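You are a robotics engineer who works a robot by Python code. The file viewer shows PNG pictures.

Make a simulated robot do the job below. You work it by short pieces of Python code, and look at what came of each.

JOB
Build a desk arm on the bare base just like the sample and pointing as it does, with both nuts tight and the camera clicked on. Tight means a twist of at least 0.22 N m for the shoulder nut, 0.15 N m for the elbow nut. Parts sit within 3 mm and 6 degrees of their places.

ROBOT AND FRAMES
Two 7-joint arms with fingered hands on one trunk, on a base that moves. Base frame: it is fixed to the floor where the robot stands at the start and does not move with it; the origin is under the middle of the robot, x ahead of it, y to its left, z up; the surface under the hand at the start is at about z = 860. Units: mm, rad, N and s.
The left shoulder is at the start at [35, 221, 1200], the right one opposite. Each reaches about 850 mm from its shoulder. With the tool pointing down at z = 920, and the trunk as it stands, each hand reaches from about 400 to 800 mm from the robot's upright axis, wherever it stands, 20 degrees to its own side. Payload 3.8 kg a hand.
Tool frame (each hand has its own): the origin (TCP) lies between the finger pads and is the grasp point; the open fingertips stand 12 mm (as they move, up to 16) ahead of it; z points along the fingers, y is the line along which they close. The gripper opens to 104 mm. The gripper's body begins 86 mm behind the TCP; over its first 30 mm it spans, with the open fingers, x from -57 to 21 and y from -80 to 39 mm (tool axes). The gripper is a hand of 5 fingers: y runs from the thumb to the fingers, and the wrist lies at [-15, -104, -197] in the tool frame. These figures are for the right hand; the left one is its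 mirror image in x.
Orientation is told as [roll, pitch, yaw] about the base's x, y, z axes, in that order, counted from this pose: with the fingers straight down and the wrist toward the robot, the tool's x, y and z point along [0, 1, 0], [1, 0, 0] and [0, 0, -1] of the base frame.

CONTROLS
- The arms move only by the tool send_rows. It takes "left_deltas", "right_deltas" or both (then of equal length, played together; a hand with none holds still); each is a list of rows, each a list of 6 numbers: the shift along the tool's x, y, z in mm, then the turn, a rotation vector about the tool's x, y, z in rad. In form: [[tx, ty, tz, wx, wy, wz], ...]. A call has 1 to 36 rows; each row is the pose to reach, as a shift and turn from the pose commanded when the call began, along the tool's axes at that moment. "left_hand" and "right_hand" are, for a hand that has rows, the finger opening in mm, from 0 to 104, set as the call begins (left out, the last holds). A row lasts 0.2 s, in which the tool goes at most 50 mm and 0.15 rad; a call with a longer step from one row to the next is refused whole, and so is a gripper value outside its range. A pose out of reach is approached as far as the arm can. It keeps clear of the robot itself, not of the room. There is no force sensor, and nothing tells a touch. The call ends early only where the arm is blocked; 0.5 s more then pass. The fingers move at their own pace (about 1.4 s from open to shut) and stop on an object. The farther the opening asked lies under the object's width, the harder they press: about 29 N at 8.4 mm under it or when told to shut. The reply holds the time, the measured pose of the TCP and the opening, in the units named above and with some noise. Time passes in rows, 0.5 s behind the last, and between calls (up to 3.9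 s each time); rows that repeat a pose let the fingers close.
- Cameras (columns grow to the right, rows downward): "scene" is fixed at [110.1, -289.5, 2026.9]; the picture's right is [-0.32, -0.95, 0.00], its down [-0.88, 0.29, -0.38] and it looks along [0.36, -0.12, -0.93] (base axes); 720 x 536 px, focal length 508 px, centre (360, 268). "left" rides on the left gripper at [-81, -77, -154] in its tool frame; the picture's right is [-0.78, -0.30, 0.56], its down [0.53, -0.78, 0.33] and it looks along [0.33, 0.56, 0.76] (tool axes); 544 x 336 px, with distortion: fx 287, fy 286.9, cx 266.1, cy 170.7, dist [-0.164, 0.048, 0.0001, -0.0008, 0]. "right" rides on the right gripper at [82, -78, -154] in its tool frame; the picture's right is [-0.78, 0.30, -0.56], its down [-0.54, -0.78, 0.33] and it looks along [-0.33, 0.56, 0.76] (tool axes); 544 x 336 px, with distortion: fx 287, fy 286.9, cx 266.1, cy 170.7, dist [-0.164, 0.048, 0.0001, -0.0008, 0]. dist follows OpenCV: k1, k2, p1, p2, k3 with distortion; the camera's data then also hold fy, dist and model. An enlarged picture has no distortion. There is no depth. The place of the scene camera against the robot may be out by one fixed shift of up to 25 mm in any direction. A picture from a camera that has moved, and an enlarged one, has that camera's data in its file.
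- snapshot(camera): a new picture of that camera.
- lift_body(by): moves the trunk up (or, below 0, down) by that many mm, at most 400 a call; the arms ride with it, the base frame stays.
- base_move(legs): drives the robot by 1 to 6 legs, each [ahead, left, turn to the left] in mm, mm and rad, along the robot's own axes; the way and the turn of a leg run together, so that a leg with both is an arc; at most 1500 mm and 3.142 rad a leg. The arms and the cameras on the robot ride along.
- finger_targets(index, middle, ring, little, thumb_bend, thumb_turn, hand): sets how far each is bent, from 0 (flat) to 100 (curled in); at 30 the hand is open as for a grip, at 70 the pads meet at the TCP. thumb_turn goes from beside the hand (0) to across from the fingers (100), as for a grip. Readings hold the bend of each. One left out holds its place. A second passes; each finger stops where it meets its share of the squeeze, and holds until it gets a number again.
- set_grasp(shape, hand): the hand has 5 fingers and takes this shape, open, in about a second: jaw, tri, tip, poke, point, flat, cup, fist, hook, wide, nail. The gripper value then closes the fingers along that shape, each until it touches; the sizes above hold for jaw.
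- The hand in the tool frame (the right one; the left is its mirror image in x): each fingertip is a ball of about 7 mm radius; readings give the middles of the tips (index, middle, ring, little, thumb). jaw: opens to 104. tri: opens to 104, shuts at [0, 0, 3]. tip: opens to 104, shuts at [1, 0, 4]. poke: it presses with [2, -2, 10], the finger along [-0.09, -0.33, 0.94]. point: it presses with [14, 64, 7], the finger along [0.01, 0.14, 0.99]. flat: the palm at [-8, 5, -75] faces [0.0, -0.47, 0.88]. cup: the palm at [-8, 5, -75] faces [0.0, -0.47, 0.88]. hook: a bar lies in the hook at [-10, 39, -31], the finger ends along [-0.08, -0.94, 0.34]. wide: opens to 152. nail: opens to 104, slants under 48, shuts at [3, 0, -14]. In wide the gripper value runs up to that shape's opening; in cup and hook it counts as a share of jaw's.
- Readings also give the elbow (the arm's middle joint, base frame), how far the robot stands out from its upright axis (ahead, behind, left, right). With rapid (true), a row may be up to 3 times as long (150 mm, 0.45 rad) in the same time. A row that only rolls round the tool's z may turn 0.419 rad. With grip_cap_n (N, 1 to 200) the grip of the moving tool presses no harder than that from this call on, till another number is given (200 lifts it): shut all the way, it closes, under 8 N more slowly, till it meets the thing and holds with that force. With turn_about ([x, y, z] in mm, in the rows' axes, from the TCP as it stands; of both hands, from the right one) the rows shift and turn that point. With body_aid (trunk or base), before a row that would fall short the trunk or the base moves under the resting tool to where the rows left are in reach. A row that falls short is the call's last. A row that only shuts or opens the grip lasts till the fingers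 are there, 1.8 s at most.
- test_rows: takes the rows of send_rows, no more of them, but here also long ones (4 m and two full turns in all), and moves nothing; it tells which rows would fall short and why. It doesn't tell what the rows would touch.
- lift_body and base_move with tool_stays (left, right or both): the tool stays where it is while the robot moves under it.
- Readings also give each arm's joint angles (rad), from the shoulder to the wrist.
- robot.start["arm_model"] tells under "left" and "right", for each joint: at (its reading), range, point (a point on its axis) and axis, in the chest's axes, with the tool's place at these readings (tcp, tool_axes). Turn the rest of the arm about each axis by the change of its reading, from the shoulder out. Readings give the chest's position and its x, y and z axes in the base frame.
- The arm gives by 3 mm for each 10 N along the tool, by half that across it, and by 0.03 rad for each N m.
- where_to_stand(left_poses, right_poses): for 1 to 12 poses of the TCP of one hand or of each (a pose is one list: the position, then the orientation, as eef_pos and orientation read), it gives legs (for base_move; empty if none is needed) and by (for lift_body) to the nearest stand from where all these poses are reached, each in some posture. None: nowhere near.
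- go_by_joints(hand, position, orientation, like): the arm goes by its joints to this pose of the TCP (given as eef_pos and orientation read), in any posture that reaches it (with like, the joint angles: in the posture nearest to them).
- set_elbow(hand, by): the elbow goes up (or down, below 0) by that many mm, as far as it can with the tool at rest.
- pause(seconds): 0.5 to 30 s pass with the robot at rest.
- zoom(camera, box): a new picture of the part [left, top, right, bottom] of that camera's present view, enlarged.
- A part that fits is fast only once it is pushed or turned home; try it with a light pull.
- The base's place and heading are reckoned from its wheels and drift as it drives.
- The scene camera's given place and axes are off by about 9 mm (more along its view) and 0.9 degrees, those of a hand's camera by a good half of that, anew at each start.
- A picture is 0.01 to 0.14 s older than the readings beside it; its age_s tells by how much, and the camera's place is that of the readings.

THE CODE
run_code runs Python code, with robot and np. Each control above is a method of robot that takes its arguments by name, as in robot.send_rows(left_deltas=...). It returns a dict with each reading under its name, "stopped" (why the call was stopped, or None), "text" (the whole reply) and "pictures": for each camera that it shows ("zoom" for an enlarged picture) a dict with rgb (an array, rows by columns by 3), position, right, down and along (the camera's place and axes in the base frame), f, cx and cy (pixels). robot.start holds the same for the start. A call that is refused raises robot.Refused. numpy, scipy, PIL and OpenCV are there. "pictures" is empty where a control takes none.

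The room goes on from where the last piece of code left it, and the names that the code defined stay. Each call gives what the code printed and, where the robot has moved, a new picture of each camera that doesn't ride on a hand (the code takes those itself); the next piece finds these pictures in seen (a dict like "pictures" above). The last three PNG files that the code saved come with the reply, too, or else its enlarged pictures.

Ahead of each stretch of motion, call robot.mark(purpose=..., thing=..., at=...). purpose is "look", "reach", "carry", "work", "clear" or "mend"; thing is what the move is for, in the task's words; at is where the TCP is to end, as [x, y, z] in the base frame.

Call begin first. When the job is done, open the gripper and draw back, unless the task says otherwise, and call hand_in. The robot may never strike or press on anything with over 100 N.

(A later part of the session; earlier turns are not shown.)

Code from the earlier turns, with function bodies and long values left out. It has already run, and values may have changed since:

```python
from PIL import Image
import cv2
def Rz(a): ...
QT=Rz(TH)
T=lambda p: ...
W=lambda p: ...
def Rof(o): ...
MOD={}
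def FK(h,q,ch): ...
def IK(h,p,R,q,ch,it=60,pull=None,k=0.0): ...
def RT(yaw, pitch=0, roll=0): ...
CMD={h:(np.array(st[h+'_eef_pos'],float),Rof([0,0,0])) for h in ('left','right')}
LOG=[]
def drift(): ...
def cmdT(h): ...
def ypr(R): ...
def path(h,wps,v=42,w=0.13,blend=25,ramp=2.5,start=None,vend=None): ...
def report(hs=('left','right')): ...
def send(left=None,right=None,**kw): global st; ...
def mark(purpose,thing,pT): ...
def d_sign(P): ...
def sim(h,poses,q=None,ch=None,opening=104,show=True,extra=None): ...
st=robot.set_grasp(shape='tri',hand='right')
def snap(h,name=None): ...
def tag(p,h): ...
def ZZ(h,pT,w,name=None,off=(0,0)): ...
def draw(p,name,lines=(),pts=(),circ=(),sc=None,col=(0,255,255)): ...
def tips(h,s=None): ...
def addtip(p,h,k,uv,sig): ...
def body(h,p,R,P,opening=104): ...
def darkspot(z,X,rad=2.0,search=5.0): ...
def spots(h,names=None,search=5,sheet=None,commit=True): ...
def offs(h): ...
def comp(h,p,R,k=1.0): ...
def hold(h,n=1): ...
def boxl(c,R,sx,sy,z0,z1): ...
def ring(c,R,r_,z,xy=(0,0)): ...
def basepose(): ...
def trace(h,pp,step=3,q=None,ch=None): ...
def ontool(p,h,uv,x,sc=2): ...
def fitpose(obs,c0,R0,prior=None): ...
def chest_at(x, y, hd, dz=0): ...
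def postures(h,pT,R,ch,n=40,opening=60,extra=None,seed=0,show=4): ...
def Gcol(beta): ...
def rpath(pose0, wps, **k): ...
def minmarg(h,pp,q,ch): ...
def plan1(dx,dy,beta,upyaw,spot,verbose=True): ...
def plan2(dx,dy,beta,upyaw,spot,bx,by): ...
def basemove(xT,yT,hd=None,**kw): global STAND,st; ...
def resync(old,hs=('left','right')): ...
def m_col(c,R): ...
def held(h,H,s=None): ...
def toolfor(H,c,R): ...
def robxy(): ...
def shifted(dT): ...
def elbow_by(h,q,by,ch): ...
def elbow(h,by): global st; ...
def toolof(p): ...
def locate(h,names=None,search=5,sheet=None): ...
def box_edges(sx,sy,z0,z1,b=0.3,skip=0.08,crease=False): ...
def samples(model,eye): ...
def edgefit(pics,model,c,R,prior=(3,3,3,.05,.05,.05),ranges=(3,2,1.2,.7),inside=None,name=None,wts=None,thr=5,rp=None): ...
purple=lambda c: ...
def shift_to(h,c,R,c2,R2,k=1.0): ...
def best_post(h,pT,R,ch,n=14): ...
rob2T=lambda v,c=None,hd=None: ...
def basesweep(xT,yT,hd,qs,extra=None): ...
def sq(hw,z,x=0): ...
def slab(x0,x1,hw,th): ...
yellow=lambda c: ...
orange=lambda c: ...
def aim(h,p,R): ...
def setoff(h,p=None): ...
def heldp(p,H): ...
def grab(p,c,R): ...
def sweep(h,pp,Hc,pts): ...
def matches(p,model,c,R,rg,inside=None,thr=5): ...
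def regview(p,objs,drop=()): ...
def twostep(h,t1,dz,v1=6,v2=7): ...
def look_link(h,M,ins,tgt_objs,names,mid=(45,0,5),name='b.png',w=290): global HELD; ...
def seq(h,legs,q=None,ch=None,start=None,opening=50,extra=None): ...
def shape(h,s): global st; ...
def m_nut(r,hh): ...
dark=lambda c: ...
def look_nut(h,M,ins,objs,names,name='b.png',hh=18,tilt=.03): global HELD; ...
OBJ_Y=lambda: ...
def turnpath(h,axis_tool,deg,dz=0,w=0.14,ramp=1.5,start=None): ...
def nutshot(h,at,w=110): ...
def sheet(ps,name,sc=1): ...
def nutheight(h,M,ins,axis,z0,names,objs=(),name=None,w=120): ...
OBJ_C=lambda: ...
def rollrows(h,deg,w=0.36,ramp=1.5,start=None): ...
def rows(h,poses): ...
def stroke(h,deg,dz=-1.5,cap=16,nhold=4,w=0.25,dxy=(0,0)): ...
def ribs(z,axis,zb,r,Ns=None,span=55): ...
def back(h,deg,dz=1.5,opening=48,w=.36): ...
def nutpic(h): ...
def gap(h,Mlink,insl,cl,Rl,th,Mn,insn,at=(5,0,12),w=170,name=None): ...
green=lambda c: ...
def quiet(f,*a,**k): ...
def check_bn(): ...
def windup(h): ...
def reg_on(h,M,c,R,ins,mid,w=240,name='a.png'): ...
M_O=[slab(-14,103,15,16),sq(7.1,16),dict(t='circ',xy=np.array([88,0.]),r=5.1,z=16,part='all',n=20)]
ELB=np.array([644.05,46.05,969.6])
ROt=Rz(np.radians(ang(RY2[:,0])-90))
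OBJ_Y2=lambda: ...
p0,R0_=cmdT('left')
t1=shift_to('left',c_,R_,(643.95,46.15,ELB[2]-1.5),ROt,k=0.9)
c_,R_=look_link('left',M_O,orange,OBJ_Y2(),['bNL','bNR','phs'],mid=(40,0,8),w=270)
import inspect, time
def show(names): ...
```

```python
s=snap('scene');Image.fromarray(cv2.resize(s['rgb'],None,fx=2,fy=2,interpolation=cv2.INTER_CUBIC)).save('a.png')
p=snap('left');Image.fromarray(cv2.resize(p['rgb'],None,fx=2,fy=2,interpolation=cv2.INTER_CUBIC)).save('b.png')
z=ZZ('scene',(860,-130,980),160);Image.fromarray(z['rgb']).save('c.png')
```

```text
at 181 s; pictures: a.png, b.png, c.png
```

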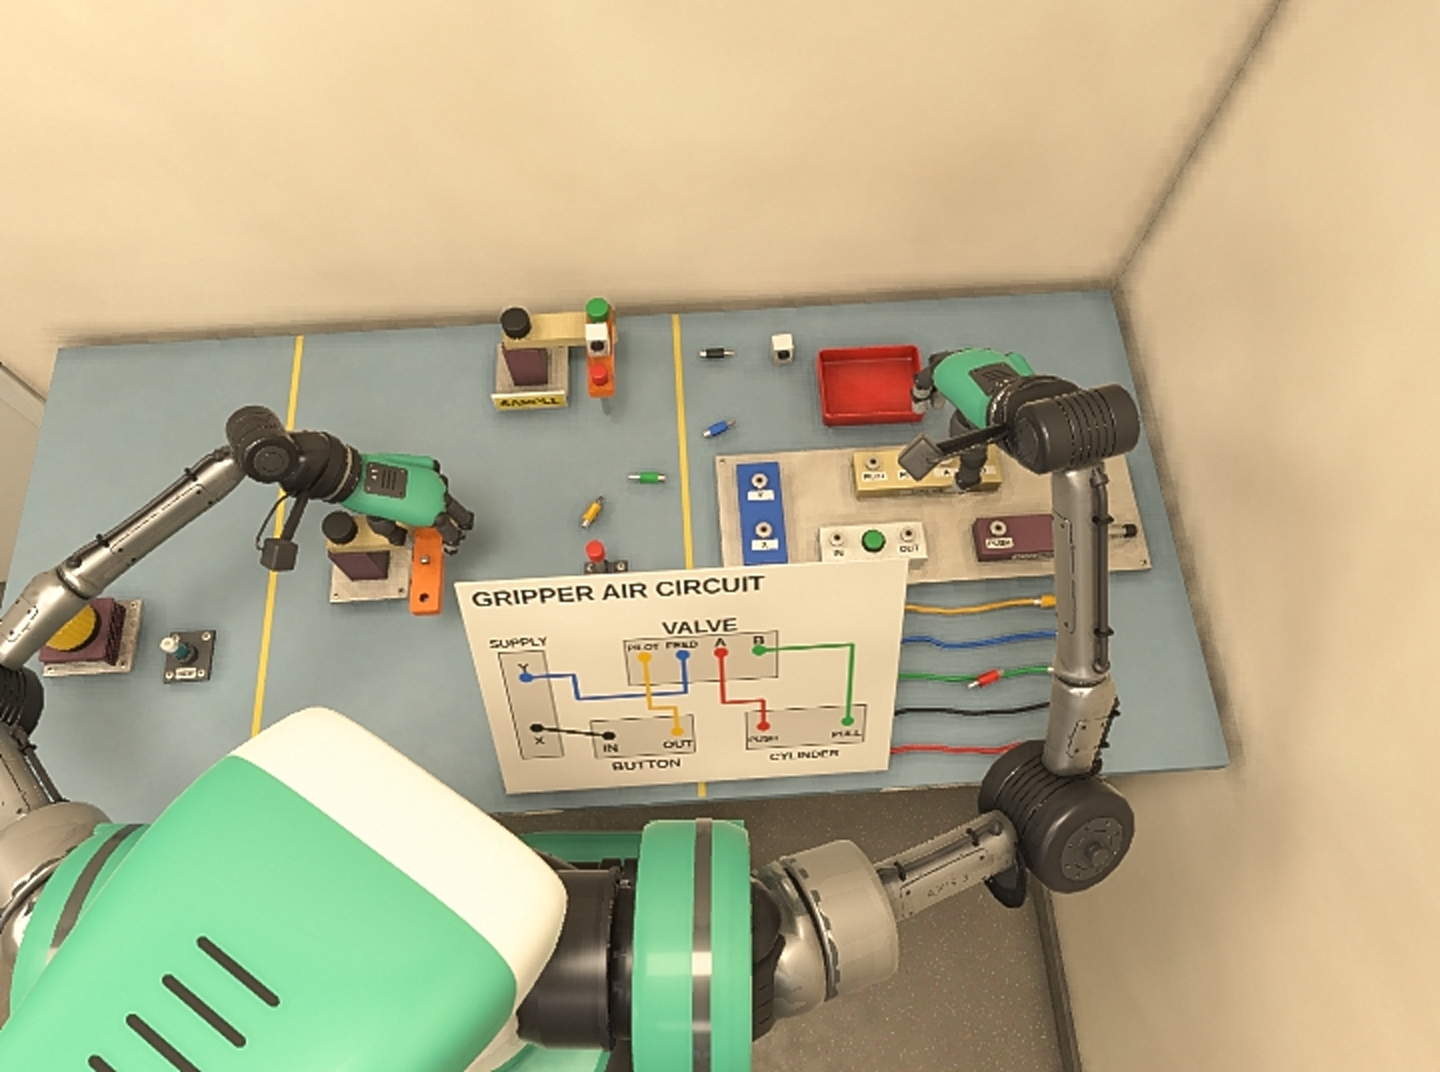

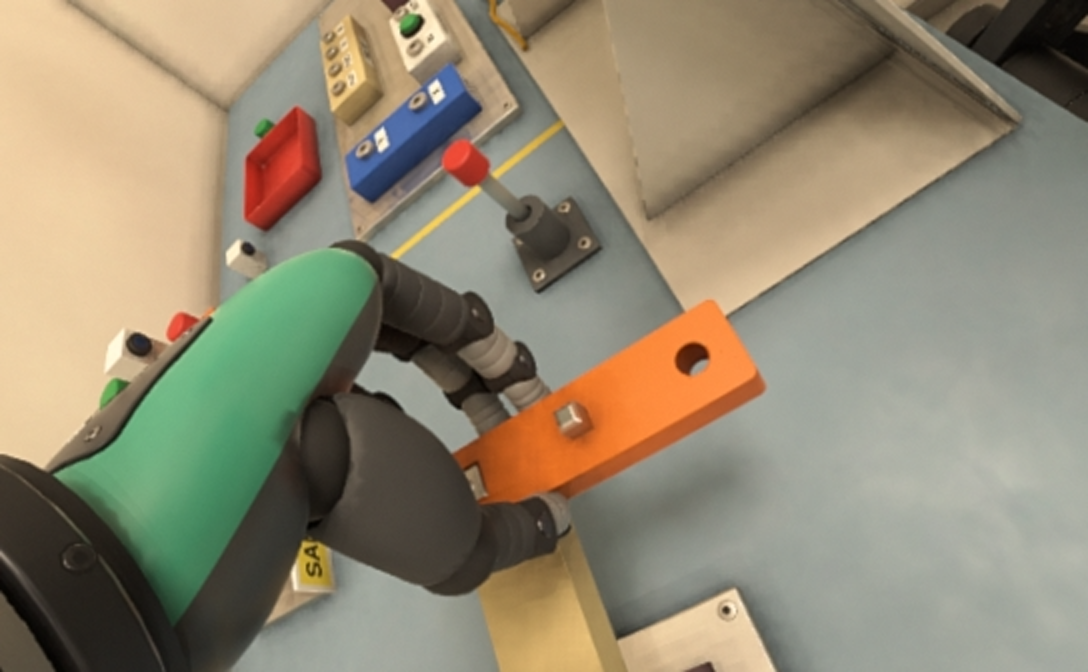

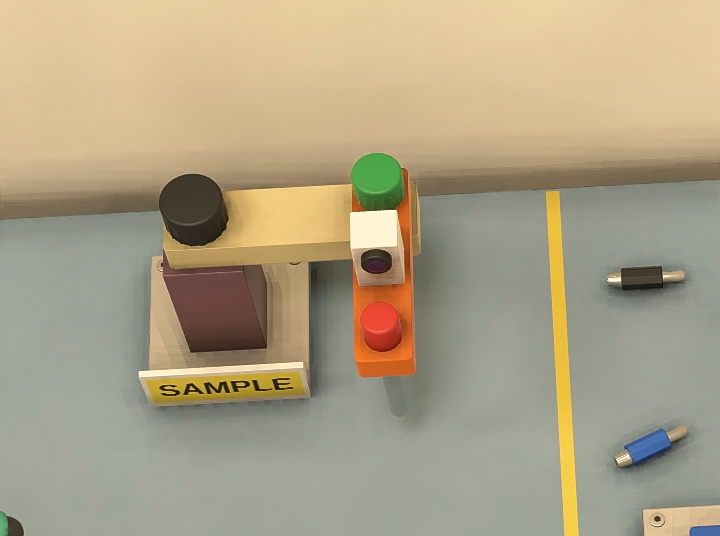

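```python
pc,Rc=cmdT('left');print(pc,ypr(Rc))
ppL=[(CMD['left'][0]+[0,0,1.5],CMD['left'][1])]*2
ppL=ppL+path('left',[(pc+[0,0,70],Rc),((640,330,1150),RT(-70))],start=ppL[-1],blend=25)
qL,b,w=sim('left',ppL,opening=50)
qR=np.array(st['right_joint angles'])
for x,y,hd in [(200,-250,18),(200,-280,15),(205,-300,10),(200,-220,10)]:
    print('STAND',x,y,hd)
    basesweep(x,y,hd,{'left':qL,'right':qR})
    for dz in (0,60):
        ch=chest_at(x,y,hd,dz)
        print(' dz',dz,'nut',[ (yw,best_post('right',(887.5,-610.3,875),RT(yw),ch,n=8)) for yw in (-20,10)],
          '\n   elbowR',[(yw,best_post('right',(644,46,1000),RT(yw),ch,n=8)) for yw in (30,55)],
          '\n   cam',[(yw,best_post('right',(907,-367,885),RT(yw),ch,n=8)) for yw in (0,90)],
          '\n   camset',[(yw,best_post('right',(597,46,1010),RT(yw),ch,n=8)) for yw in (0,90)],
          '\n   elbowL',[(yw,best_post('left',(644,46,1000),RT(yw),ch,n=8)) for yw in (-30,-90,-150)])
```

```text
[622.3  48.3 979.3] [-91.1   0.1  -1. ]
left 14 rows; miss 0.0 {'sign': (92, 'finger', 4), 'wallR': (820, 'finger', 0), 'wallB': (287, 'palm', 13)} elbow [ 322.4  465.4 1206.3] q [1.63, 1.33, -1.09, 1.49, 2.06, -1.63, -0.87]
STAND 200 -250 18
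left {'sign': (221, 'finger', np.float64(1.0)), 'wallR': (765, 'upper', np.float64(1.0)), 'wallB': (287, 'palm', np.float64(0.0)), 'z': (268, 'elbow', np.float64(0.0))} tcp [ 519.4  252.6 1150. ] elbow [ 174.3  264.5 1206.3]
right {'sign': (83, 'finger', np.float64(0.0)), 'wallR': (78, 'elbow', np.float64(1.0)), 'wallB': (161, 'finger', np.float64(1.0)), 'z': (216, 'elbow', np.float64(1.0))} tcp [ 770.4 -509.6 1195.9] elbow [ 488.5 -673.9 1153.6]
 dz 0 nut [(-20, (63, 0.87, [462.0, -653.0, 1060.0])), (10, (63, 0.79, [467.0, -601.0, 1009.0]))] 
   elbowR [(30, (32, 0.46, [578.0, -347.0, 1228.0])), (55, (-31, 0.48, [564.0, -360.0, 1096.0]))] 
   cam [(0, (64, 0.84, [536.0, -574.0, 1070.0])), (90, None)] 
   camset [(0, (19, 0.24, [545.0, -291.0, 1255.0])), (90, (15, 0.61, [591.0, -387.0, 1204.0]))] 
   elbowL [(-30, (23, 0.52, [283.0, 188.0, 1039.0])), (-90, (115, 0.33, [343.0, 191.0, 1114.0])), (-150, None)]
 dz 60 nut [(-20, (63, 1.13, [491.0, -667.0, 1200.0])), (10, (63, 0.91, [464.0, -582.0, 1053.0]))] 
   elbowR [(30, (32, 0.46, [578.0, -345.0, 1239.0])), (55, (-38, 0.51, [558.0, -369.0, 1136.0]))] 
   cam [(0, (40, 0.93, [523.0, -556.0, 1096.0])), (90, None)] 
   camset [(0, (19, 0.24, [551.0, -290.0, 1256.0])), (90, (-12, 0.57, [573.0, -382.0, 1163.0]))] 
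   elbowL [(-30, (23, 0.57, [266.0, 162.0, 1059.0])), (-90, (115, 0.4, [335.0, 186.0, 1150.0])), (-150, None)]
STAND 200 -280 15
left {'sign': (180, 'finger', np.float64(1.0)), 'wallR': (737, 'upper', np.float64(1.0)), 'wallB': (287, 'palm', np.float64(0.0)), 'z': (268, 'elbow', np.float64(0.0))} tcp [ 545.2  205.2 1150. ] elbow [ 201.3  235.2 1206.3]
right {'sign': (83, 'finger', np.float64(0.0)), 'wallR': (34, 'elbow', np.float64(1.0)), 'wallB': (175, 'finger', np.float64(1.0)), 'z': (216, 'elbow', np.float64(1.0))} tcp [ 756.1 -569.1 1195.9] elbow [ 466.  -718.4 1153.6]
 dz 0 nut [(-20, (63, 0.86, [468.0, -679.0, 1067.0])), (10, (63, 0.8, [464.0, -628.0, 1009.0]))] 
   elbowR [(30, (23, 0.28, [553.0, -348.0, 1219.0])), (55, (-36, 0.36, [558.0, -370.0, 1141.0]))] 
   cam [(0, (73, 0.88, [546.0, -588.0, 1093.0])), (90, None)] 
   camset [(0, (-22, 0.07, [519.0, -296.0, 1181.0])), (90, (15, 0.4, [563.0, -381.0, 1253.0]))] 
   elbowL [(-30, (23, 0.52, [278.0, 168.0, 1039.0])), (-90, (115, 0.31, [340.0, 175.0, 1118.0])), (-150, None)]
 dz 60 nut [(-20, (63, 1.06, [475.0, -680.0, 1139.0])), (10, (63, 0.93, [460.0, -612.0, 1055.0]))] 
   elbowR [(30, (32, 0.26, [551.0, -343.0, 1254.0])), (55, (-41, 0.34, [542.0, -370.0, 1153.0]))] 
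   cam [(0, (73, 1.02, [558.0, -581.0, 1177.0])), (90, None)] 
   camset [(0, (19, 0.07, [517.0, -297.0, 1224.0])), (90, (-21, 0.39, [553.0, -380.0, 1170.0]))] 
   elbowL [(-30, (23, 0.64, [257.0, 162.0, 1080.0])), (-90, (115, 0.4, [333.0, 172.0, 1158.0])), (-150, None)]
STAND 205 -300 10
left {'sign': (151, 'finger', np.float64(1.0)), 'wallR': (718, 'upper', np.float64(1.0)), 'wallB': (287, 'palm', np.float64(0.0)), 'z': (268, 'elbow', np.float64(0.0))} tcp [ 591.2  153.3 1150. ] elbow [ 251.2  213.1 1206.3]
right {'sign': (83, 'finger', np.float64(0.0)), 'wallR': (-8, 'elbow', np.float64(1.0)), 'wallB': (196, 'finger', np.float64(1.0)), 'z': (216, 'elbow', np.float64(1.0))} tcp [ 733.7 -636.5 1195.9] elbow [ 431.7 -759.9 1153.6]
 dz 0 nut [(-20, (60, 0.71, [465.0, -617.0, 998.0])), (10, (63, 0.84, [463.0, -653.0, 1018.0]))] 
   elbowR [(30, (18, 0.08, [522.0, -345.0, 1221.0])), (55, (33, 0.14, [527.0, -364.0, 1261.0]))] 
   cam [(0, (72, 0.88, [543.0, -584.0, 1090.0])), (90, None)] 
   camset [(0, None), (90, (-30, 0.2, [540.0, -377.0, 1168.0]))] 
   elbowL [(-30, (23, 0.59, [262.0, 187.0, 1082.0])), (-90, (115, 0.32, [339.0, 173.0, 1123.0])), (-150, None)]
 dz 60 nut [(-20, (63, 0.83, [457.0, -602.0, 1043.0])), (10, (63, 0.96, [458.0, -634.0, 1061.0]))] 
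   elbowR [(30, (32, 0.07, [520.0, -343.0, 1242.0])), (55, (-28, 0.16, [523.0, -368.0, 1175.0]))] 
   cam [(0, (71, 0.89, [551.0, -577.0, 1168.0])), (90, None)] 
   camset [(0, None), (90, (-9, 0.2, [533.0, -378.0, 1192.0]))] 
   elbowL [(-30, (23, 0.61, [249.0, 212.0, 1226.0])), (-90, (115, 0.54, [331.0, 182.0, 1202.0])), (-150, None)]
STAND 200 -220 10
left {'sign': (216, 'finger', np.float64(1.0)), 'wallR': (798, 'upper', np.float64(1.0)), 'wallB': (287, 'palm', np.float64(0.0)), 'z': (268, 'elbow', np.float64(0.0))} tcp [ 586.2  233.3 1150. ] elbow [ 246.2  293.1 1206.3]
right {'sign': (83, 'finger', np.float64(0.0)), 'wallR': (72, 'elbow', np.float64(1.0)), 'wallB': (201, 'finger', np.float64(1.0)), 'z': (216, 'elbow', np.float64(1.0))} tcp [ 728.7 -556.5 1195.9] elbow [ 426.7 -679.9 1153.6]
 dz 0 nut [(-20, (63, 1.01, [459.0, -636.0, 1098.0])), (10, (63, 0.87, [465.0, -584.0, 1036.0]))] 
   elbowR [(30, (28, 0.39, [556.0, -347.0, 1224.0])), (55, (-45, 0.45, [553.0, -367.0, 1128.0]))] 
   cam [(0, (62, 0.42, [547.0, -543.0, 1213.0])), (90, None)] 
   camset [(0, (-8, 0.2, [535.0, -295.0, 1193.0])), (90, (-39, 0.48, [556.0, -375.0, 1136.0]))] 
   elbowL [(-30, (23, 0.48, [301.0, 216.0, 1024.0])), (-90, (115, 0.4, [354.0, 236.0, 1108.0])), (-150, None)]
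 dz 60 nut [(-20, (63, 1.03, [460.0, -615.0, 1125.0])), (10, (63, 0.86, [476.0, -630.0, 1179.0]))] 
   elbowR [(30, (32, 0.34, [552.0, -336.0, 1287.0])), (55, (-67, 0.42, [529.0, -363.0, 1129.0]))] 
   cam [(0, (42, 1.03, [533.0, -545.0, 1177.0])), (90, None)] 
   camset [(0, (-42, 0.18, [516.0, -294.0, 1161.0])), (90, (15, 0.51, [560.0, -384.0, 1208.0]))] 
   elbowL [(-30, (23, 0.5, [278.0, 198.0, 1054.0])), (-90, (115, 0.43, [345.0, 226.0, 1134.0])), (-150, None)]
at 181 s; pictures: none, as the robot has not moved
```

```python
for x,y,hd in [(200,-330,-10),(205,-380,0),(200,-300,-15),(200,-350,-20)]:
    print('STAND',x,y,hd)
    for dz in (0,80):
        ch=chest_at(x,y,hd,dz)
        print(' dz',dz,'nut',[ (yw,best_post('right',(887.5,-610.3,875),RT(yw),ch,n=8)) for yw in (-20,10)],
          '\n   camL',[(yw,best_post('left',(907,-367,887),RT(yw),ch,n=12)) for yw in (-90,0)])
for x,y,hd in [(170,150,-10),(170,220,-15),(170,280,-20),(170,200,0)]:
    print('STAND',x,y,hd)
    for dz in (0,80):
        ch=chest_at(x,y,hd,dz)
        print(' dz',dz,'nutR',[ (yw,best_post('right',(644,46,1000),RT(yw),ch,n=8)) for yw in (10,-40,-90,-130)],
          '\n   camL',[(yw,best_post('left',(597,46,1010),RT(yw),ch,n=8)) for yw in (-90,)],
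          '\n   penL',[(yw,best_post('left',(608,-132,962),RT(yw),ch,n=8)) for yw in (-110,-130,-150)])
```

```text
STAND 200 -330 -10
 dz 0 nut [(-20, (63, 0.65, [462.0, -647.0, 1109.0])), (10, (63, 0.58, [462.0, -658.0, 1121.0]))] 
   camL [(-90, None), (0, (-40, 0.62, [558.0, -135.0, 1122.0]))]
 dz 80 nut [(-20, (63, 0.25, [470.0, -577.0, 1170.0])), (10, None)] 
   camL [(-90, None), (0, (-30, 0.49, [542.0, -169.0, 1167.0]))]
STAND 205 -380 0
 dz 0 nut [(-20, (63, 0.65, [467.0, -662.0, 1021.0])), (10, (63, 0.64, [463.0, -664.0, 1017.0]))] 
   camL [(-90, None), (0, (-30, 0.41, [534.0, -182.0, 1170.0]))]
 dz 80 nut [(-20, (63, 0.69, [466.0, -667.0, 1101.0])), (10, (63, 0.73, [462.0, -681.0, 1101.0]))] 
   camL [(-90, None), (0, (-14, 0.16, [506.0, -250.0, 1188.0]))]
STAND 200 -300 -15
 dz 0 nut [(-20, (63, 0.27, [461.0, -570.0, 1133.0])), (10, None)] 
   camL [(-90, None), (0, (-23, 0.68, [575.0, -116.0, 1119.0]))]
 dz 80 nut [(-20, None), (10, None)] 
   camL [(-90, None), (0, (-19, 0.57, [560.0, -145.0, 1167.0]))]
STAND 200 -350 -20
 dz 0 nut [(-20, None), (10, None)] 
   camL [(-90, None), (0, (-3, 0.92, [594.0, -104.0, 1139.0]))]
 dz 80 nut [(-20, None), (10, None)] 
   camL [(-90, None), (0, (14, 0.94, [588.0, -124.0, 1186.0]))]
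STAND 170 150 -10
 dz 0 nutR [(10, (9, 0.44, [374.0, -237.0, 1067.0])), (-40, (76, 0.51, [423.0, -183.0, 1299.0])), (-90, None), (-130, None)] 
   camL [(-90, (72, 0.51, [493.0, 415.0, 1051.0]))] 
   penL [(-110, (14, 0.23, [494.0, 241.0, 1101.0])), (-130, (52, 0.08, [486.0, 200.0, 1155.0])), (-150, None)]
 dz 80 nutR [(10, (18, 0.52, [334.0, -211.0, 1079.0])), (-40, (76, 0.51, [439.0, -173.0, 1338.0])), (-90, None), (-130, None)] 
   camL [(-90, (72, 0.6, [461.0, 418.0, 1088.0]))] 
   penL [(-110, (14, 0.2, [476.0, 236.0, 1149.0])), (-130, None), (-150, None)]
STAND 170 220 -15
 dz 0 nutR [(10, (22, 0.55, [327.0, -212.0, 1094.0])), (-40, (59, 0.39, [383.0, -177.0, 1233.0])), (-90, None), (-130, None)] 
   camL [(-90, (72, 0.53, [518.0, 426.0, 1053.0]))] 
   penL [(-110, (14, 0.1, [492.0, 246.0, 1153.0])), (-130, None), (-150, None)]
 dz 80 nutR [(10, (31, 0.59, [336.0, -229.0, 1280.0])), (-40, (76, 0.54, [392.0, -167.0, 1297.0])), (-90, None), (-130, None)] 
   camL [(-90, (72, 0.55, [473.0, 418.0, 1075.0]))] 
   penL [(-110, (14, 0.03, [475.0, 230.0, 1218.0])), (-130, None), (-150, None)]
STAND 170 280 -20
 dz 0 nutR [(10, (21, 0.58, [288.0, -150.0, 1069.0])), (-40, (74, 0.56, [338.0, -139.0, 1257.0])), (-90, None), (-130, None)] 
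   camL [(-90, (72, 0.84, [571.0, 473.0, 1153.0]))] 
   penL [(-110, None), (-130, None), (-150, None)]
 dz 80 nutR [(10, (31, 0.68, [284.0, -186.0, 1234.0])), (-40, (76, 0.6, [346.0, -139.0, 1282.0])), (-90, None), (-130, None)] 
   camL [(-90, (72, 0.85, [570.0, 476.0, 1227.0]))] 
   penL [(-110, None), (-130, None), (-150, None)]
STAND 170 200 0
 dz 0 nutR [(10, (2, 0.32, [361.0, -202.0, 1028.0])), (-40, (76, 0.32, [423.0, -168.0, 1334.0])), (-90, None), (-130, None)] 
   camL [(-90, (72, 0.62, [497.0, 457.0, 1171.0]))] 
   penL [(-110, None), (-130, None), (-150, None)]
 dz 80 nutR [(10, (21, 0.36, [327.0, -210.0, 1090.0])), (-40, (76, 0.48, [448.0, -182.0, 1326.0])), (-90, None), (-130, None)] 
   camL [(-90, (72, 0.5, [453.0, 425.0, 1119.0]))] 
   penL [(-110, None), (-130, None), (-150, None)]
at 181 s; pictures: none, as the robot has not moved
```

```python
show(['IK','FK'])
print(MOD['right']['rng'],MOD['left']['rng'])
def clr(h,p,R,P,opening=50):
    B=body(h,p,R,P,opening);X=B[:,:3]@QT
    return min((d_sign(X)-B[:,3]).min(),(X[:,1]+830-B[:,3]).min(),((X[:,2]-860-B[:,3])[B[:,4]<4]).min())
def manifold(h,pT,R,ch,seeds,step=.12,N=25):
    rng=MOD[h]['rng'];p=W(pT);out=[]
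    for q0 in seeds:
        q,ep,er,P=IK(h,p,R,np.array(q0,float),ch,it=80)
        if ep>1 or er>.01: continue
        for sg in (1,-1):
            qq=q.copy();prev=None
            for i in range(N):
                t,Rt,P,A=FK(h,qq,ch)
                if np.linalg.norm(t-p)>1.5: break
                if qq[5]<0 and qq[1]<1.55: out.append((clr(h,p,R,P),np.minimum(qq-rng[:,0],rng[:,1]-qq).min(),T(P[3]),qq.copy()))
                J=np.vstack([np.cross(A,t-P).T/200,A.T]);n=np.linalg.svd(J)[2][-1]
                n=n*sg*np.sign(n[2]+1e-9) if prev is None else n*np.sign(n@prev);prev=n
                qq=IK(h,p,R,qq+step*n,ch,it=6)[0]
        if out: break
    return out
SEED={'right':[[1.02,1.0,-0.14,1.5,1.39,-1.4,0],[1.2,.5,0,1.2,0,-1.2,0],[1.5,1,1,1.2,-1.5,-1.3,.5],[1.5,1,-1,1.2,1.5,-1.3,-.5]],'left':[[1.4,.89,-1.3,1.79,1.855,-1.18,-.72],[1.2,.5,0,1.2,0,-1.2,0]]}
def bp(h,pT,R,ch):
    o=manifold(h,np.array(pT,float),R,ch,SEED[h])
    if not o: return None
    b=max(o,key=lambda x:min(x[0],60)/60+min(x[1],.4)/.4+x[0]/3000+x[1]/30)
    return (int(b[0]),round(float(b[1]),2),int(b[2][2]))
t0=time.time();ch=chest_at(205,-150,15,90);print(bp('right',(644,46,1005),RT(30),ch),time.time()-t0)
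```

```text
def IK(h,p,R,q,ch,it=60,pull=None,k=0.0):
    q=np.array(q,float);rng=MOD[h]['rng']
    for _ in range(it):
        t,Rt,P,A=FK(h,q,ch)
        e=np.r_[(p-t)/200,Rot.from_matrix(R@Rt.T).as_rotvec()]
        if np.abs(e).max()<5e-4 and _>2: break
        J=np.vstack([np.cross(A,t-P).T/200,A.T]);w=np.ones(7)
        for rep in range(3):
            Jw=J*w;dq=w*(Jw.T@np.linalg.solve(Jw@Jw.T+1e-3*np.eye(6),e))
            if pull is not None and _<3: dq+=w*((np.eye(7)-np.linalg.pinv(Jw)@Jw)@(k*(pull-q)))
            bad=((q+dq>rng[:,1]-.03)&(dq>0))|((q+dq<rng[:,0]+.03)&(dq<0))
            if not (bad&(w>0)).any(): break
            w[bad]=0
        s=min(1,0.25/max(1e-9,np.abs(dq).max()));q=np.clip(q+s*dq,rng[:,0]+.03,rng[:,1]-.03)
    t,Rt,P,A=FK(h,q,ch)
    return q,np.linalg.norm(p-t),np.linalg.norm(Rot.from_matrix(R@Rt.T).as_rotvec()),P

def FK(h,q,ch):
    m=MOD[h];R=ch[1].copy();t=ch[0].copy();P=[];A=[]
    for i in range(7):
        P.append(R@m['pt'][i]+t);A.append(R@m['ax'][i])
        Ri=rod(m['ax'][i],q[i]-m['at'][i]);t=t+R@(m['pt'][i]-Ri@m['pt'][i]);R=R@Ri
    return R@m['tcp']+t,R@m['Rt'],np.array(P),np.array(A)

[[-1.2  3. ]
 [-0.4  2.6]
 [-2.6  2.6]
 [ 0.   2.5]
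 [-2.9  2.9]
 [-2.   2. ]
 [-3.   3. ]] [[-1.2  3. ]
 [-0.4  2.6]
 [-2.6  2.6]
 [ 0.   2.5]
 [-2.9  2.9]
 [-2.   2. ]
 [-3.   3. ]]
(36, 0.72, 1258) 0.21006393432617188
at 181 s; pictures: none, as the robot has not moved
```

```python
KEY=[('right',(887.5,-610.3,875),RT(0)),('right',(644,46,1005),RT(20)),('right',(907,-367,886),RT(0)),('right',(597,46,1010),RT(0)),('right',(597,46,1010),RT(0,0,-12)),('left',(644,46,998),RT(-30)),('left',(644,46,998),RT(-150)),('left',(608,-132,962),RT(-125))]
t0=time.time()
for y in (-80,-140,-200):
  for hd in (0,12,24):
    for dz in (60,150):
        ch=chest_at(205,y,hd,dz);print(y,hd,dz,*[bp(*k,ch) for k in KEY])
print(time.time()-t0)
```

```text
-80 0 60 None (33, 0.6, 1246) (23, 0.39, 1226) (18, 0.45, 1281) (42, 0.31, 1270) (21, 0.28, 1318) (108, 0.5, 1279) (41, 0.8, 1196)
-80 0 150 None (33, 0.59, 1247) None (18, 0.45, 1267) (42, 0.31, 1273) (21, 0.39, 1346) (108, 0.59, 1319) (41, 0.75, 1235)
-80 12 60 None (33, 0.54, 1330) (40, 0.43, 1240) (18, 0.5, 1358) (42, 0.45, 1347) (21, 0.46, 1318) (108, 0.42, 1278) (41, 0.49, 1196)
-80 12 150 None (33, 0.63, 1302) (60, 0.68, 1262) (18, 0.55, 1343) (42, 0.43, 1346) (21, 0.56, 1329) (108, 0.5, 1322) (41, 0.44, 1234)
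-80 24 60 (16, 0.39, 1205) (33, 0.36, 1356) (52, 0.39, 1248) (18, 0.34, 1391) (42, 0.47, 1367) (21, 0.65, 1284) (108, 0.27, 1258) (41, 0.18, 1189)
-80 24 150 None (33, 0.46, 1349) (65, 1.05, 1265) (18, 0.44, 1354) (42, 0.44, 1372) (21, 0.75, 1289) (108, 0.19, 1268) (41, 0.1, 1233)
-140 0 60 None (33, 0.4, 1238) (26, 0.42, 1226) (18, 0.28, 1229) (42, 0.12, 1256) (21, 0.28, 1294) (108, 0.47, 1299) (41, 0.83, 1211)
-140 0 150 None (33, 0.39, 1243) (34, 0.33, 1237) (18, 0.28, 1229) (42, 0.13, 1252) (21, 0.39, 1344) (108, 0.56, 1331) (41, 0.89, 1251)
-140 12 60 (65, 0.73, 1205) (33, 0.64, 1244) (60, 0.38, 1247) (18, 0.45, 1306) (42, 0.32, 1295) (21, 0.46, 1293) (108, 0.4, 1289) (41, 0.66, 1197)
-140 12 150 None (33, 0.63, 1250) (61, 0.72, 1258) (18, 0.46, 1300) (42, 0.31, 1302) (21, 0.56, 1331) (108, 0.48, 1324) (41, 0.61, 1235)
-140 24 60 (81, 0.95, 1215) (33, 0.55, 1308) (62, 0.66, 1232) (18, 0.54, 1348) (42, 0.46, 1352) (21, 0.65, 1279) (108, 0.28, 1277) (41, 0.35, 1199)
-140 24 150 (66, 0.56, 1242) (33, 0.65, 1316) (65, 1.16, 1251) (18, 0.5, 1346) (42, 0.44, 1372) (21, 0.75, 1294) (108, 0.28, 1292) (41, 0.28, 1229)
-200 0 60 (84, 0.6, 1198) (33, 0.18, 1245) (37, 0.38, 1228) (18, 0.07, 1220) None (21, 0.32, 1266) (108, 0.41, 1295) (41, 0.77, 1213)
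-200 0 150 None (33, 0.17, 1247) (32, 0.29, 1235) (18, 0.07, 1214) None (21, 0.43, 1337) (108, 0.5, 1332) (41, 0.87, 1267)
-200 12 60 (124, 0.96, 1200) (33, 0.44, 1235) (62, 0.69, 1216) (18, 0.3, 1224) (42, 0.15, 1247) (21, 0.49, 1283) (108, 0.37, 1299) (41, 0.72, 1224)
-200 12 150 (105, 0.6, 1252) (33, 0.43, 1246) (61, 0.86, 1243) (18, 0.3, 1228) (42, 0.14, 1253) (21, 0.6, 1323) (108, 0.45, 1333) (41, 0.75, 1250)
-200 24 60 (122, 1.16, 1167) (33, 0.68, 1284) (72, 1.07, 1196) (18, 0.48, 1312) (42, 0.34, 1315) (21, 0.69, 1273) None (41, 0.5, 1200)
-200 24 150 (136, 0.88, 1272) (33, 0.66, 1296) (78, 1.18, 1239) (18, 0.47, 1320) (42, 0.34, 1311) (21, 0.79, 1298) (108, 0.28, 1304) (41, 0.43, 1239)
41.49061965942383
at 181 s; pictures: none, as the robot has not moved
```

```python
def simall(x,y,hd,dz,eb=0):
    ch=chest_at(x,y,hd,dz);Q,t=drift();ch=(Q.T@(ch[0]-t),Q.T@ch[1])   # in reading frame
    q=np.array(st['right_joint angles']);
    if eb: q=elbow_by('right',q,eb,ch)
    p,R,P,_=FK('right',q,ch);print('start',T(Q@p+t),ypr(Q@R),'elbow',T(Q@P[3]+t))
    legs=[('hover',[((880,-605,960),RT(5))]),('nut',[((887.5,-610.3,875),RT(5))]),
      ('carry',[((887.5,-610.3,960),RT(5)),((790,-380,1130),RT(15)),((720,-120,1130),RT(22)),((650,46,1060),RT(22))]),('set',[((644,46,1000),RT(22))]),
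      ('tocam',[((650,46,1080),RT(22)),((730,-120,1130),RT(18)),((860,-350,1050),RT(0)),((907,-367,960),RT(0))]),('cam',[((907,-367,886),RT(0))]),
      ('carry',[((907,-367,960),RT(0)),((830,-330,1110),RT(0)),((720,-120,1130),RT(0)),((620,60,1070),RT(0))]),('set',[((597,46,1050),RT(0)),((597,46,1008),RT(0))])]
    seq('right',legs,q=q,ch=ch,start=(p,R),opening=45)
    return ch
for a in [(205,-160,14,80,0),(205,-160,14,80,50),(205,-170,16,120,30)]:
    print(a);simall(*a)
basesweep(205,-160,14,{'left':qL,'right':qR})
```

```text
(205, -160, 14, 80, 0)
start [ 756.1 -457.3 1281.9] [28.9  0.3 -0.1] elbow [ 463.8 -601.9 1238.5]
hover miss 0 marg (0.26, 6) {'wallB': (58, 'finger')} elbow [ 453. -575. 1148.] [0.57, 0.99, -0.14, 1.07, 1.05, -1.02, -0.21]
nut miss 0 marg (0.74, 4) {'sign': (33, 'elbow'), 'wallB': (51, 'finger')} elbow [ 474. -542. 1128.] [0.65, 0.85, -0.18, 0.78, 1.05, -0.85, -0.41]
carry miss 0 marg (0.23, 6) {'sign': (-61, 'elbow'), 'wallB': (51, 'finger')} elbow [ 537. -307. 1124.] [1.05, 0.1, -1.05, 1.74, 0.37, -1.74, 1.0]
set miss 0 marg (0.28, 6) {'sign': (-65, 'elbow')} elbow [ 523. -320. 1101.] [0.96, 0.13, -1.13, 1.73, 0.3, -1.63, 1.04]
tocam miss 0 marg (0.2, 6) {'sign': (-65, 'elbow'), 'wallB': (32, 'finger')} elbow [ 500. -508. 1126.] [0.8, 0.75, -0.55, 1.34, 0.61, -1.15, 0.51]
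cam miss 0 marg (0.87, 6) {'sign': (-22, 'elbow'), 'wallB': (32, 'finger')} elbow [ 494. -494. 1107.] [0.74, 0.69, -0.59, 1.21, 0.56, -0.98, 0.51]
carry miss 0 marg (0.04, 6) {'sign': (-47, 'elbow'), 'wallB': (32, 'finger')} elbow [ 549. -268. 1169.] [1.24, -0.02, -1.24, 1.64, 0.46, -1.96, 1.51]
set miss 0 marg (0.04, 6) {'sign': (-54, 'elbow')} elbow [ 539. -288. 1137.] [1.13, 0.04, -1.34, 1.73, 0.39, -1.91, 1.59]
(205, -160, 14, 80, 50)
start [ 756.1 -457.3 1281.9] [28.9  0.3 -0.1] elbow [ 427.2 -627.3 1288. ]
hover miss 0 marg (0.48, 6) {'wallB': (58, 'finger')} elbow [ 456. -604. 1224.] [1.01, 1.27, -1.07, 1.07, 1.53, -0.73, -0.11]
nut miss 0 marg (0.74, 4) {'wallB': (51, 'finger')} elbow [ 481. -570. 1183.] [0.93, 1.07, -1.06, 0.78, 1.65, -0.61, -0.33]
carry miss 0 marg (0.42, 6) {'sign': (16, 'elbow'), 'wallB': (51, 'finger')} elbow [ 575. -331. 1200.] [1.36, 0.22, -1.35, 1.74, 0.68, -1.59, 1.26]
set miss 0 marg (0.43, 6) {'sign': (-8, 'elbow')} elbow [ 567. -335. 1174.] [1.27, 0.23, -1.43, 1.73, 0.58, -1.5, 1.3]
tocam miss 0 marg (0.39, 6) {'sign': (-5, 'elbow'), 'wallB': (32, 'finger')} elbow [ 515. -539. 1193.] [1.13, 0.95, -1.15, 1.34, 0.87, -0.97, 0.73]
cam miss 0 marg (1.05, 6) {'sign': (16, 'elbow'), 'wallB': (32, 'finger')} elbow [ 517. -522. 1168.] [1.04, 0.87, -1.19, 1.21, 0.8, -0.82, 0.76]
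carry miss 0 marg (0.12, 6) {'sign': (16, 'elbow'), 'wallB': (32, 'finger')} elbow [ 564. -275. 1206.] [1.39, 0.02, -1.37, 1.64, 0.65, -1.88, 1.63]
set miss 0 marg (0.11, 6) {'sign': (-13, 'elbow')} elbow [ 559. -290. 1175.] [1.28, 0.07, -1.47, 1.73, 0.57, -1.84, 1.73]
(205, -170, 16, 120, 30)
start [ 766.1 -447.9 1321.9] [30.9  0.3 -0.1] elbow [ 456.5 -621.5 1308.4]
hover miss 0 marg (0.41, 6) {'wallB': (58, 'finger')} elbow [ 458. -605. 1233.] [0.68, 1.22, -0.71, 1.07, 1.42, -0.71, -0.11]
nut miss 0 marg (0.67, 4) {'wallB': (51, 'finger')} elbow [ 486. -560. 1189.] [0.73, 0.97, -0.7, 0.7, 1.48, -0.62, -0.4]
carry miss 0 marg (0.36, 6) {'sign': (-18, 'elbow'), 'wallB': (51, 'finger')} elbow [ 552. -325. 1174.] [1.1, 0.18, -1.19, 1.72, 0.43, -1.63, 1.13]
set miss 0 marg (0.39, 6) {'sign': (-43, 'elbow')} elbow [ 540. -333. 1152.] [1.02, 0.19, -1.27, 1.68, 0.35, -1.52, 1.18]
tocam miss 0 marg (0.33, 6) {'sign': (-40, 'elbow'), 'wallB': (32, 'finger')} elbow [ 510. -531. 1187.] [0.86, 0.87, -0.83, 1.32, 0.7, -0.99, 0.68]
cam miss 0 marg (1.03, 6) {'sign': (3, 'elbow'), 'wallB': (32, 'finger')} elbow [ 510. -509. 1163.] [0.8, 0.78, -0.86, 1.14, 0.64, -0.82, 0.68]
carry miss 0 marg (0.08, 6) {'sign': (-19, 'elbow'), 'wallB': (32, 'finger')} elbow [ 540. -272. 1180.] [1.13, -0.01, -1.24, 1.62, 0.34, -1.91, 1.5]
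set miss 0 marg (0.09, 6) {'sign': (-51, 'elbow')} elbow [ 528. -292. 1150.] [1.02, 0.05, -1.33, 1.67, 0.27, -1.86, 1.58]
left {'sign': (290, 'finger', np.float64(1.0)), 'wallR': (857, 'upper', np.float64(1.0)), 'wallB': (287, 'palm', np.float64(0.0)), 'z': (268, 'elbow', np.float64(0.0))} tcp [ 558.7  319.1 1150. ] elbow [ 215.3  355.1 1206.3]
right {'sign': (83, 'finger', np.float64(0.0)), 'wallR': (149, 'elbow', np.float64(1.0)), 'wallB': (175, 'finger', np.float64(1.0)), 'z': (216, 'elbow', np.float64(1.0))} tcp [ 755.9 -458.8 1195.9] elbow [ 463.3 -603.  1153.6]
at 181 s; pictures: none, as the robot has not moved
```

```python
for a in [(205,-160,14,80,90),(205,-160,14,80,120),(205,-150,18,60,110),(205,-150,18,0,140)]:
    print(a);simall(*a)
```

```text
(205, -160, 14, 80, 90)
start [ 756.1 -457.3 1281.9] [28.9  0.3 -0.1] elbow [ 403.1 -633.9 1328.5]
hover miss 0 marg (0.04, 3) {'wallB': (58, 'finger')} elbow [ 480. -593. 1294.] [1.95, 1.2, -2.45, 1.07, 2.14, -0.47, -0.23]
nut miss 0 marg (0.13, 3) {'wallB': (51, 'finger')} elbow [ 508. -562. 1236.] [1.49, 1.06, -2.18, 0.78, 2.5, -0.4, -0.57]
carry miss 0 marg (0.03, 3) {'wallB': (51, 'finger')} elbow [ 551. -300. 1407.] [2.16, 0.08, -2.11, 1.74, 1.29, -0.98, 1.66]
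set miss 0 marg (0.38, 3) {'sign': (29, 'wrist')} elbow [ 559. -282. 1378.] [2.06, 0.03, -2.19, 1.73, 1.15, -0.94, 1.79]
tocam miss 0 marg (0.09, 3) {'sign': (37, 'wrist'), 'wallB': (32, 'finger')} elbow [ 548. -508. 1323.] [1.97, 0.81, -2.46, 1.34, 1.31, -0.53, 1.06]
cam miss 0 marg (0.1, 3) {'wallB': (32, 'finger')} elbow [ 563. -485. 1284.] [1.78, 0.73, -2.46, 1.21, 1.21, -0.41, 1.19]
carry miss 0 marg (0.08, 3) {'wallB': (32, 'finger')} elbow [ 530. -250. 1413.] [2.19, -0.1, -2.06, 1.64, 1.45, -1.25, 1.99]
set miss 0 marg (0.26, 2) {'sign': (18, 'palm')} elbow [ 534. -237. 1392.] [2.12, -0.15, -2.15, 1.73, 1.35, -1.2, 2.16]
(205, -160, 14, 80, 120)
start [ 756.1 -457.3 1281.9] [28.9  0.3 -0.1] elbow [ 401.1 -634.  1332.2]
hover miss 0 marg (0.04, 1) {'wallB': (58, 'finger')} elbow [ 480. -593. 1293.] [1.95, 1.2, -2.45, 1.07, 2.14, -0.47, -0.23]
nut miss 0 marg (0.13, 3) {'wallB': (51, 'finger')} elbow [ 508. -562. 1236.] [1.49, 1.06, -2.17, 0.78, 2.49, -0.4, -0.57]
carry miss 0 marg (0.03, 3) {'wallB': (51, 'finger')} elbow [ 551. -300. 1407.] [2.16, 0.08, -2.11, 1.74, 1.29, -0.98, 1.66]
set miss 0 marg (0.38, 3) {'sign': (29, 'wrist')} elbow [ 559. -282. 1378.] [2.06, 0.02, -2.19, 1.73, 1.15, -0.94, 1.8]
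tocam miss 0 marg (0.09, 3) {'sign': (37, 'wrist'), 'wallB': (32, 'finger')} elbow [ 548. -508. 1324.] [1.97, 0.81, -2.46, 1.34, 1.31, -0.53, 1.06]
cam miss 0 marg (0.1, 3) {'wallB': (32, 'finger')} elbow [ 563. -485. 1284.] [1.78, 0.73, -2.46, 1.21, 1.21, -0.41, 1.2]
carry miss 0 marg (0.08, 3) {'wallB': (32, 'finger')} elbow [ 529. -250. 1413.] [2.19, -0.1, -2.06, 1.64, 1.46, -1.24, 1.99]
set miss 0 marg (0.26, 2) {'sign': (18, 'palm')} elbow [ 533. -237. 1393.] [2.12, -0.15, -2.15, 1.73, 1.35, -1.2, 2.16]
(205, -150, 18, 60, 110)
start [ 775.5 -408.1 1261.9] [32.9  0.3 -0.1] elbow [ 433.7 -609.1 1312.2]
hover miss 0 marg (0.03, 3) {'wallB': (58, 'finger')} elbow [ 471. -593. 1273.] [2.14, 1.37, -2.52, 1.13, 2.01, -0.54, -0.2]
nut miss 0 marg (0.05, 3) {'wallB': (51, 'finger')} elbow [ 509. -563. 1237.] [1.63, 1.21, -2.31, 0.89, 2.5, -0.4, -0.57]
carry miss 0 marg (0.05, 3) {'wallB': (51, 'finger')} elbow [ 566. -306. 1395.] [2.19, 0.22, -2.09, 1.84, 1.28, -1.04, 1.67]
set miss 0 marg (0.4, 3) {'sign': (29, 'wrist')} elbow [ 575. -288. 1368.] [2.09, 0.17, -2.17, 1.84, 1.14, -1.0, 1.8]
tocam miss 0 marg (0.1, 3) {'sign': (37, 'wrist'), 'wallB': (32, 'finger')} elbow [ 543. -519. 1307.] [2.06, 0.99, -2.46, 1.44, 1.27, -0.6, 1.02]
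cam miss 0 marg (0.09, 3) {'wallB': (32, 'finger')} elbow [ 562. -497. 1277.] [1.86, 0.91, -2.47, 1.33, 1.15, -0.46, 1.18]
carry miss 0 marg (0.09, 3) {'wallB': (32, 'finger')} elbow [ 546. -253. 1404.] [2.22, 0.03, -2.05, 1.75, 1.45, -1.3, 2.01]
set miss 0 marg (0.39, 2) {'sign': (18, 'palm')} elbow [ 551. -239. 1385.] [2.15, -0.01, -2.13, 1.83, 1.35, -1.26, 2.18]
(205, -150, 18, 0, 140)
start [ 775.5 -408.1 1201.9] [32.9  0.3 -0.1] elbow [ 433.7 -609.1 1252.2]
hover miss 0 marg (0.03, 1) {'wallB': (58, 'finger')} elbow [ 455. -603. 1219.] [2.36, 1.43, -2.53, 1.19, 1.83, -0.72, -0.12]
nut miss 0 marg (0.03, 3) {'wallB': (51, 'finger')} elbow [ 489. -580. 1207.] [1.97, 1.29, -2.48, 1.03, 2.23, -0.48, -0.35]
carry miss 0 marg (0.04, 3) {'wallB': (51, 'finger')} elbow [ 541. -314. 1376.] [2.36, 0.22, -2.09, 1.83, 1.49, -1.02, 1.56]
set miss 0 marg (0.39, 3) {'sign': (29, 'wrist')} elbow [ 551. -295. 1357.] [2.28, 0.17, -2.17, 1.86, 1.35, -0.96, 1.71]
tocam miss 0 marg (0.07, 3) {'sign': (37, 'wrist'), 'wallB': (32, 'finger')} elbow [ 530. -528. 1270.] [2.22, 1.02, -2.49, 1.49, 1.37, -0.7, 0.91]
cam miss 0 marg (0.05, 3) {'wallB': (32, 'finger')} elbow [ 548. -512. 1247.] [2.05, 0.96, -2.52, 1.43, 1.26, -0.55, 1.06]
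carry miss 0 marg (0.05, 3) {'wallB': (32, 'finger')} elbow [ 518. -262. 1387.] [2.4, 0.03, -2.05, 1.72, 1.64, -1.27, 1.9]
set miss 0 marg (0.39, 2) {'sign': (18, 'palm')} elbow [ 523. -250. 1375.] [2.35, -0.01, -2.11, 1.85, 1.54, -1.21, 2.09]
at 181 s; pictures: none, as the robot has not moved
```

```python
pc,Rc=cmdT('left')
ppL=[(CMD['left'][0]+[0,0,1.5],CMD['left'][1])]*2
ppL=ppL+path('left',[(pc+[0,0,70],Rc),((620,300,1130),RT(-70))],start=ppL[-1],blend=22)
qL,b,w=sim('left',ppL,opening=48)
basesweep(205,-160,14,{'left':qL})
mark('clear','orange link',(620,300,1130))
send(left=ppL,left_hand=48)
print(np.round(qL,2),st['left_joint angles'])
s=ZZ('scene',(610,70,975),130)
cO,RO=edgefit([s],M_O,np.array([644.5,46.1,969.3]),Rz(np.radians(179.3)),inside=orange,prior=(2,2,.3,.005,.005,.05),name='a.png')
Image.fromarray(s['rgb']).save('b.png')
```

```text
left 13 rows; miss 0.0 {'sign': (92, 'finger', 4), 'wallR': (821, 'finger', 2), 'wallB': (295, 'wrist', 0)} elbow [ 301.5  473.2 1202.8] q [1.57, 1.41, -1.1, 1.68, 2.09, -1.52, -0.81]
left {'sign': (252, 'finger', np.float64(1.0)), 'wallR': (857, 'upper', np.float64(1.0)), 'wallB': (307, 'palm', np.float64(0.0)), 'z': (258, 'finger', np.float64(1.0))} tcp [ 548.4  284.5 1130. ] elbow [ 193.   356.4 1202.8]
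left at [ 617.3  297.1 1129.2] ypr [-69.7  -0.1  -0.2] off [-2.7 -2.9 -0.8] [-2.  2.  5.] open 48.4 elbow [ 299.7  474.  1200.6] q [1.499, 1.41, -1.023, 1.698, 2.077, -1.518, -0.789]
[ 1.6  1.4 -1.1  1.7  2.1 -1.5 -0.8] [1.499, 1.41, -1.023, 1.698, 2.077, -1.518, -0.789]
edgefit [158] inl 144 rms 0.2 sd [0.24, 0.14, 0.3, 0.25, 0.26, 0.12]
  at [643.43, 45.75, 969.3] ypr [-179.86, 0.08, -0.11]
at 185 s; pictures: scene, a.png, b.png
```

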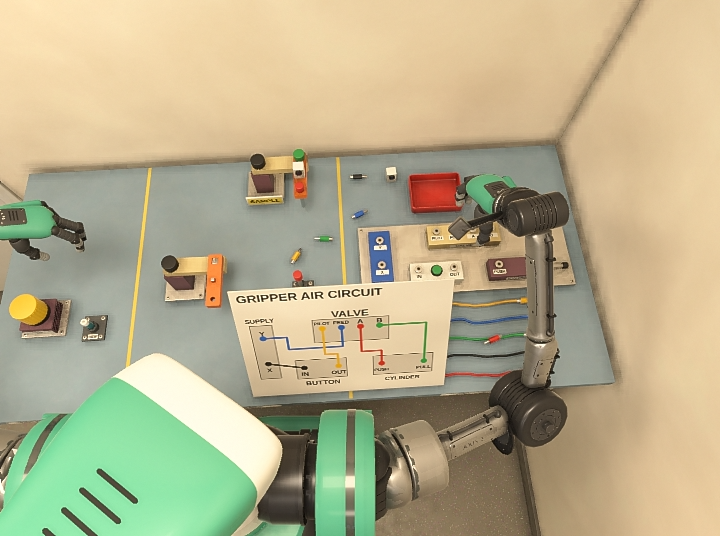

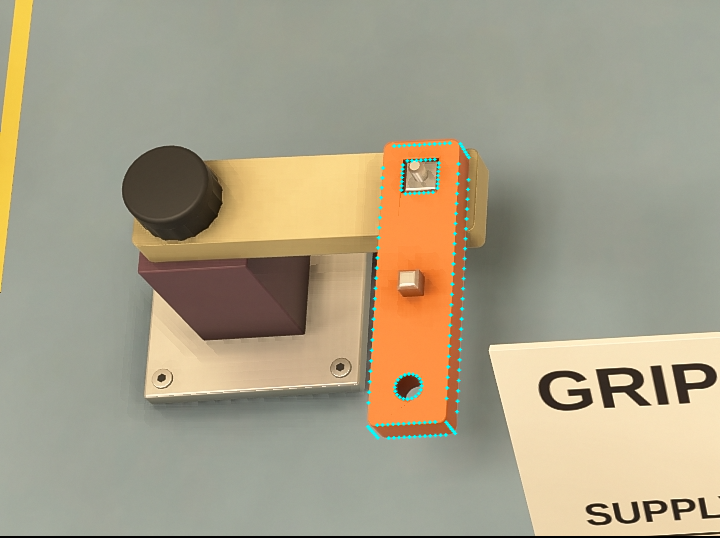

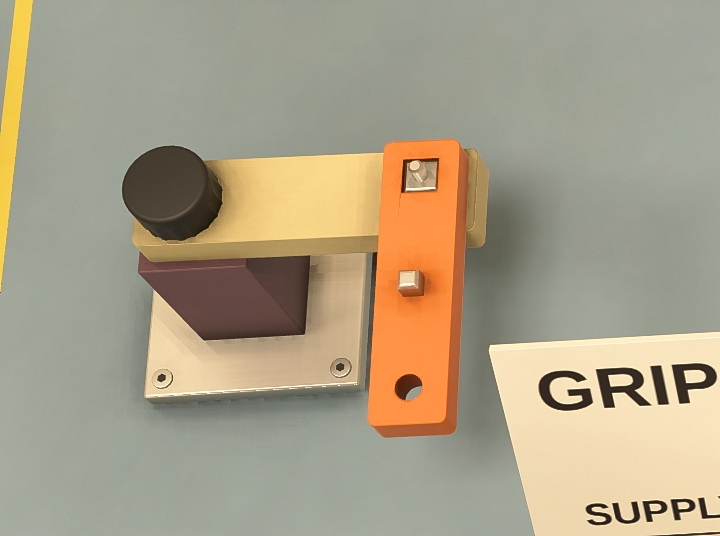

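```python
mark('reach','green elbow nut',(756,-457,1282))
old={h:(np.array(st[h+'_eef_pos']),Rof(st[h+'_orientation'])) for h in CMD}
st=robot.lift_body(by=80);LOG.append(st);print(st['stopped']);resync(old);report()
print(st['chest position'],st['chest axes'])
qL=np.array(st['left_joint angles']);qR=np.array(st['right_joint angles'])
basesweep(205,-160,14,{'left':qL,'right':qR})
```

```text
None
left at [ 619.1  296.1 1208.6] ypr [-69.7  -0.1  -0.2] off [-2.7 -2.9 -0.8] [-2.  2.  5.] open 48.4 elbow [ 319.5  461.3 1242. ] q [1.035, 1.223, -0.49, 1.632, 1.89, -1.667, -0.738]
right at [ 600.5 -470.7 1275.5] ypr [11.6  0.5 -0.1] off [ 7.8 -0.8 -6.2] [-1. 10.  0.] open 70.5 elbow [ 283.4 -512.7 1229.7] q [1.009, 1.11, -0.152, 1.649, 1.304, -1.799, -0.031]
[133.4, -59.3, 1281.5] [[0.9462, -0.3222, -0.0309], [0.3224, 0.9466, 0.0], [0.0292, -0.01, 0.9995]]
left {'sign': (268, 'finger', np.float64(1.0)), 'wallR': (854, 'upper', np.float64(1.0)), 'wallB': (308, 'palm', np.float64(0.0)), 'z': (304, 'elbow', np.float64(0.0))} tcp [ 548.   280.8 1210.1] elbow [ 213.1  348.2 1242.1]
right {'sign': (115, 'elbow', np.float64(1.0)), 'wallR': (162, 'elbow', np.float64(1.0)), 'wallB': (174, 'finger', np.float64(1.0)), 'z': (292, 'elbow', np.float64(0.0))} tcp [ 756.8 -456.3 1276.1] elbow [ 464.8 -590.4 1230.1]
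at 186 s; pictures: scene
```

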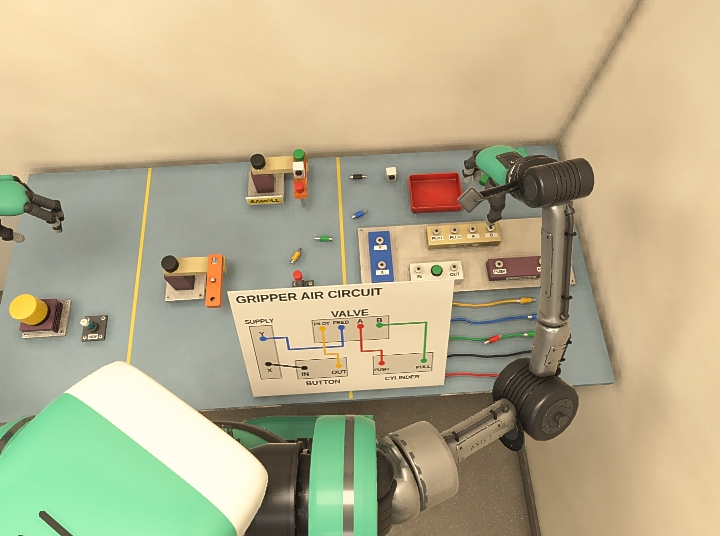

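```python
basemove(208,-160,14)
spots('right',search=12,sheet='a.png');spots('left',search=12,sheet='b.png')
snap('right','c.png')
```

```text
leg [  34.  -140.7] 0.29875192449236176
STOPPED stopped in leg 1: the robot was blocked (the scanner: something stands in the base's way); the commanded pose is now the measured one
now at [ 198.4 -146.1    0. ] 10.742562961874922
left at [ 563.7  276.6 1210.1] ypr [-55.8   0.   -0.2] off [-2.  -3.5 -0.8] [-3.  2.  5.] open 48.4 elbow [ 235.6  363.8 1242.9] q [1.038, 1.223, -0.492, 1.632, 1.89, -1.667, -0.738]
right at [ 731.5 -471.4 1276.4] ypr [25.6  0.5 -0. ] off [ 7.8  1.1 -6.2] [-3.  9.  0.] open 70.5 elbow [ 434.2 -587.6 1229.7] q [1.016, 1.108, -0.155, 1.646, 1.302, -1.801, -0.031]
right [('mFL', np.float64(11.5), np.float64(5.3)), ('pB_', np.float64(43.2), np.float64(8.8)), ('pA_', np.float64(43.6), np.float64(8.2)), ('pX', np.float64(46.9), np.float64(6.0)), ('pY_', np.float64(44.9), np.float64(5.8)), ('pIN', np.float64(46.4), np.float64(7.2))]
left [('bFL', np.float64(8.9), np.float64(4.8)), ('bNL', np.float64(9.5), np.float64(4.6)), ('bNR', np.float64(9.3), np.float64(4.0)), ('newNR', np.float64(11.7), np.float64(6.1)), ('mFL', np.float64(6.2), np.float64(4.2)), ('pY_', np.float64(23.7), np.float64(5.4))]
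at 192 s; pictures: scene, a.png, b.png, c.png
```

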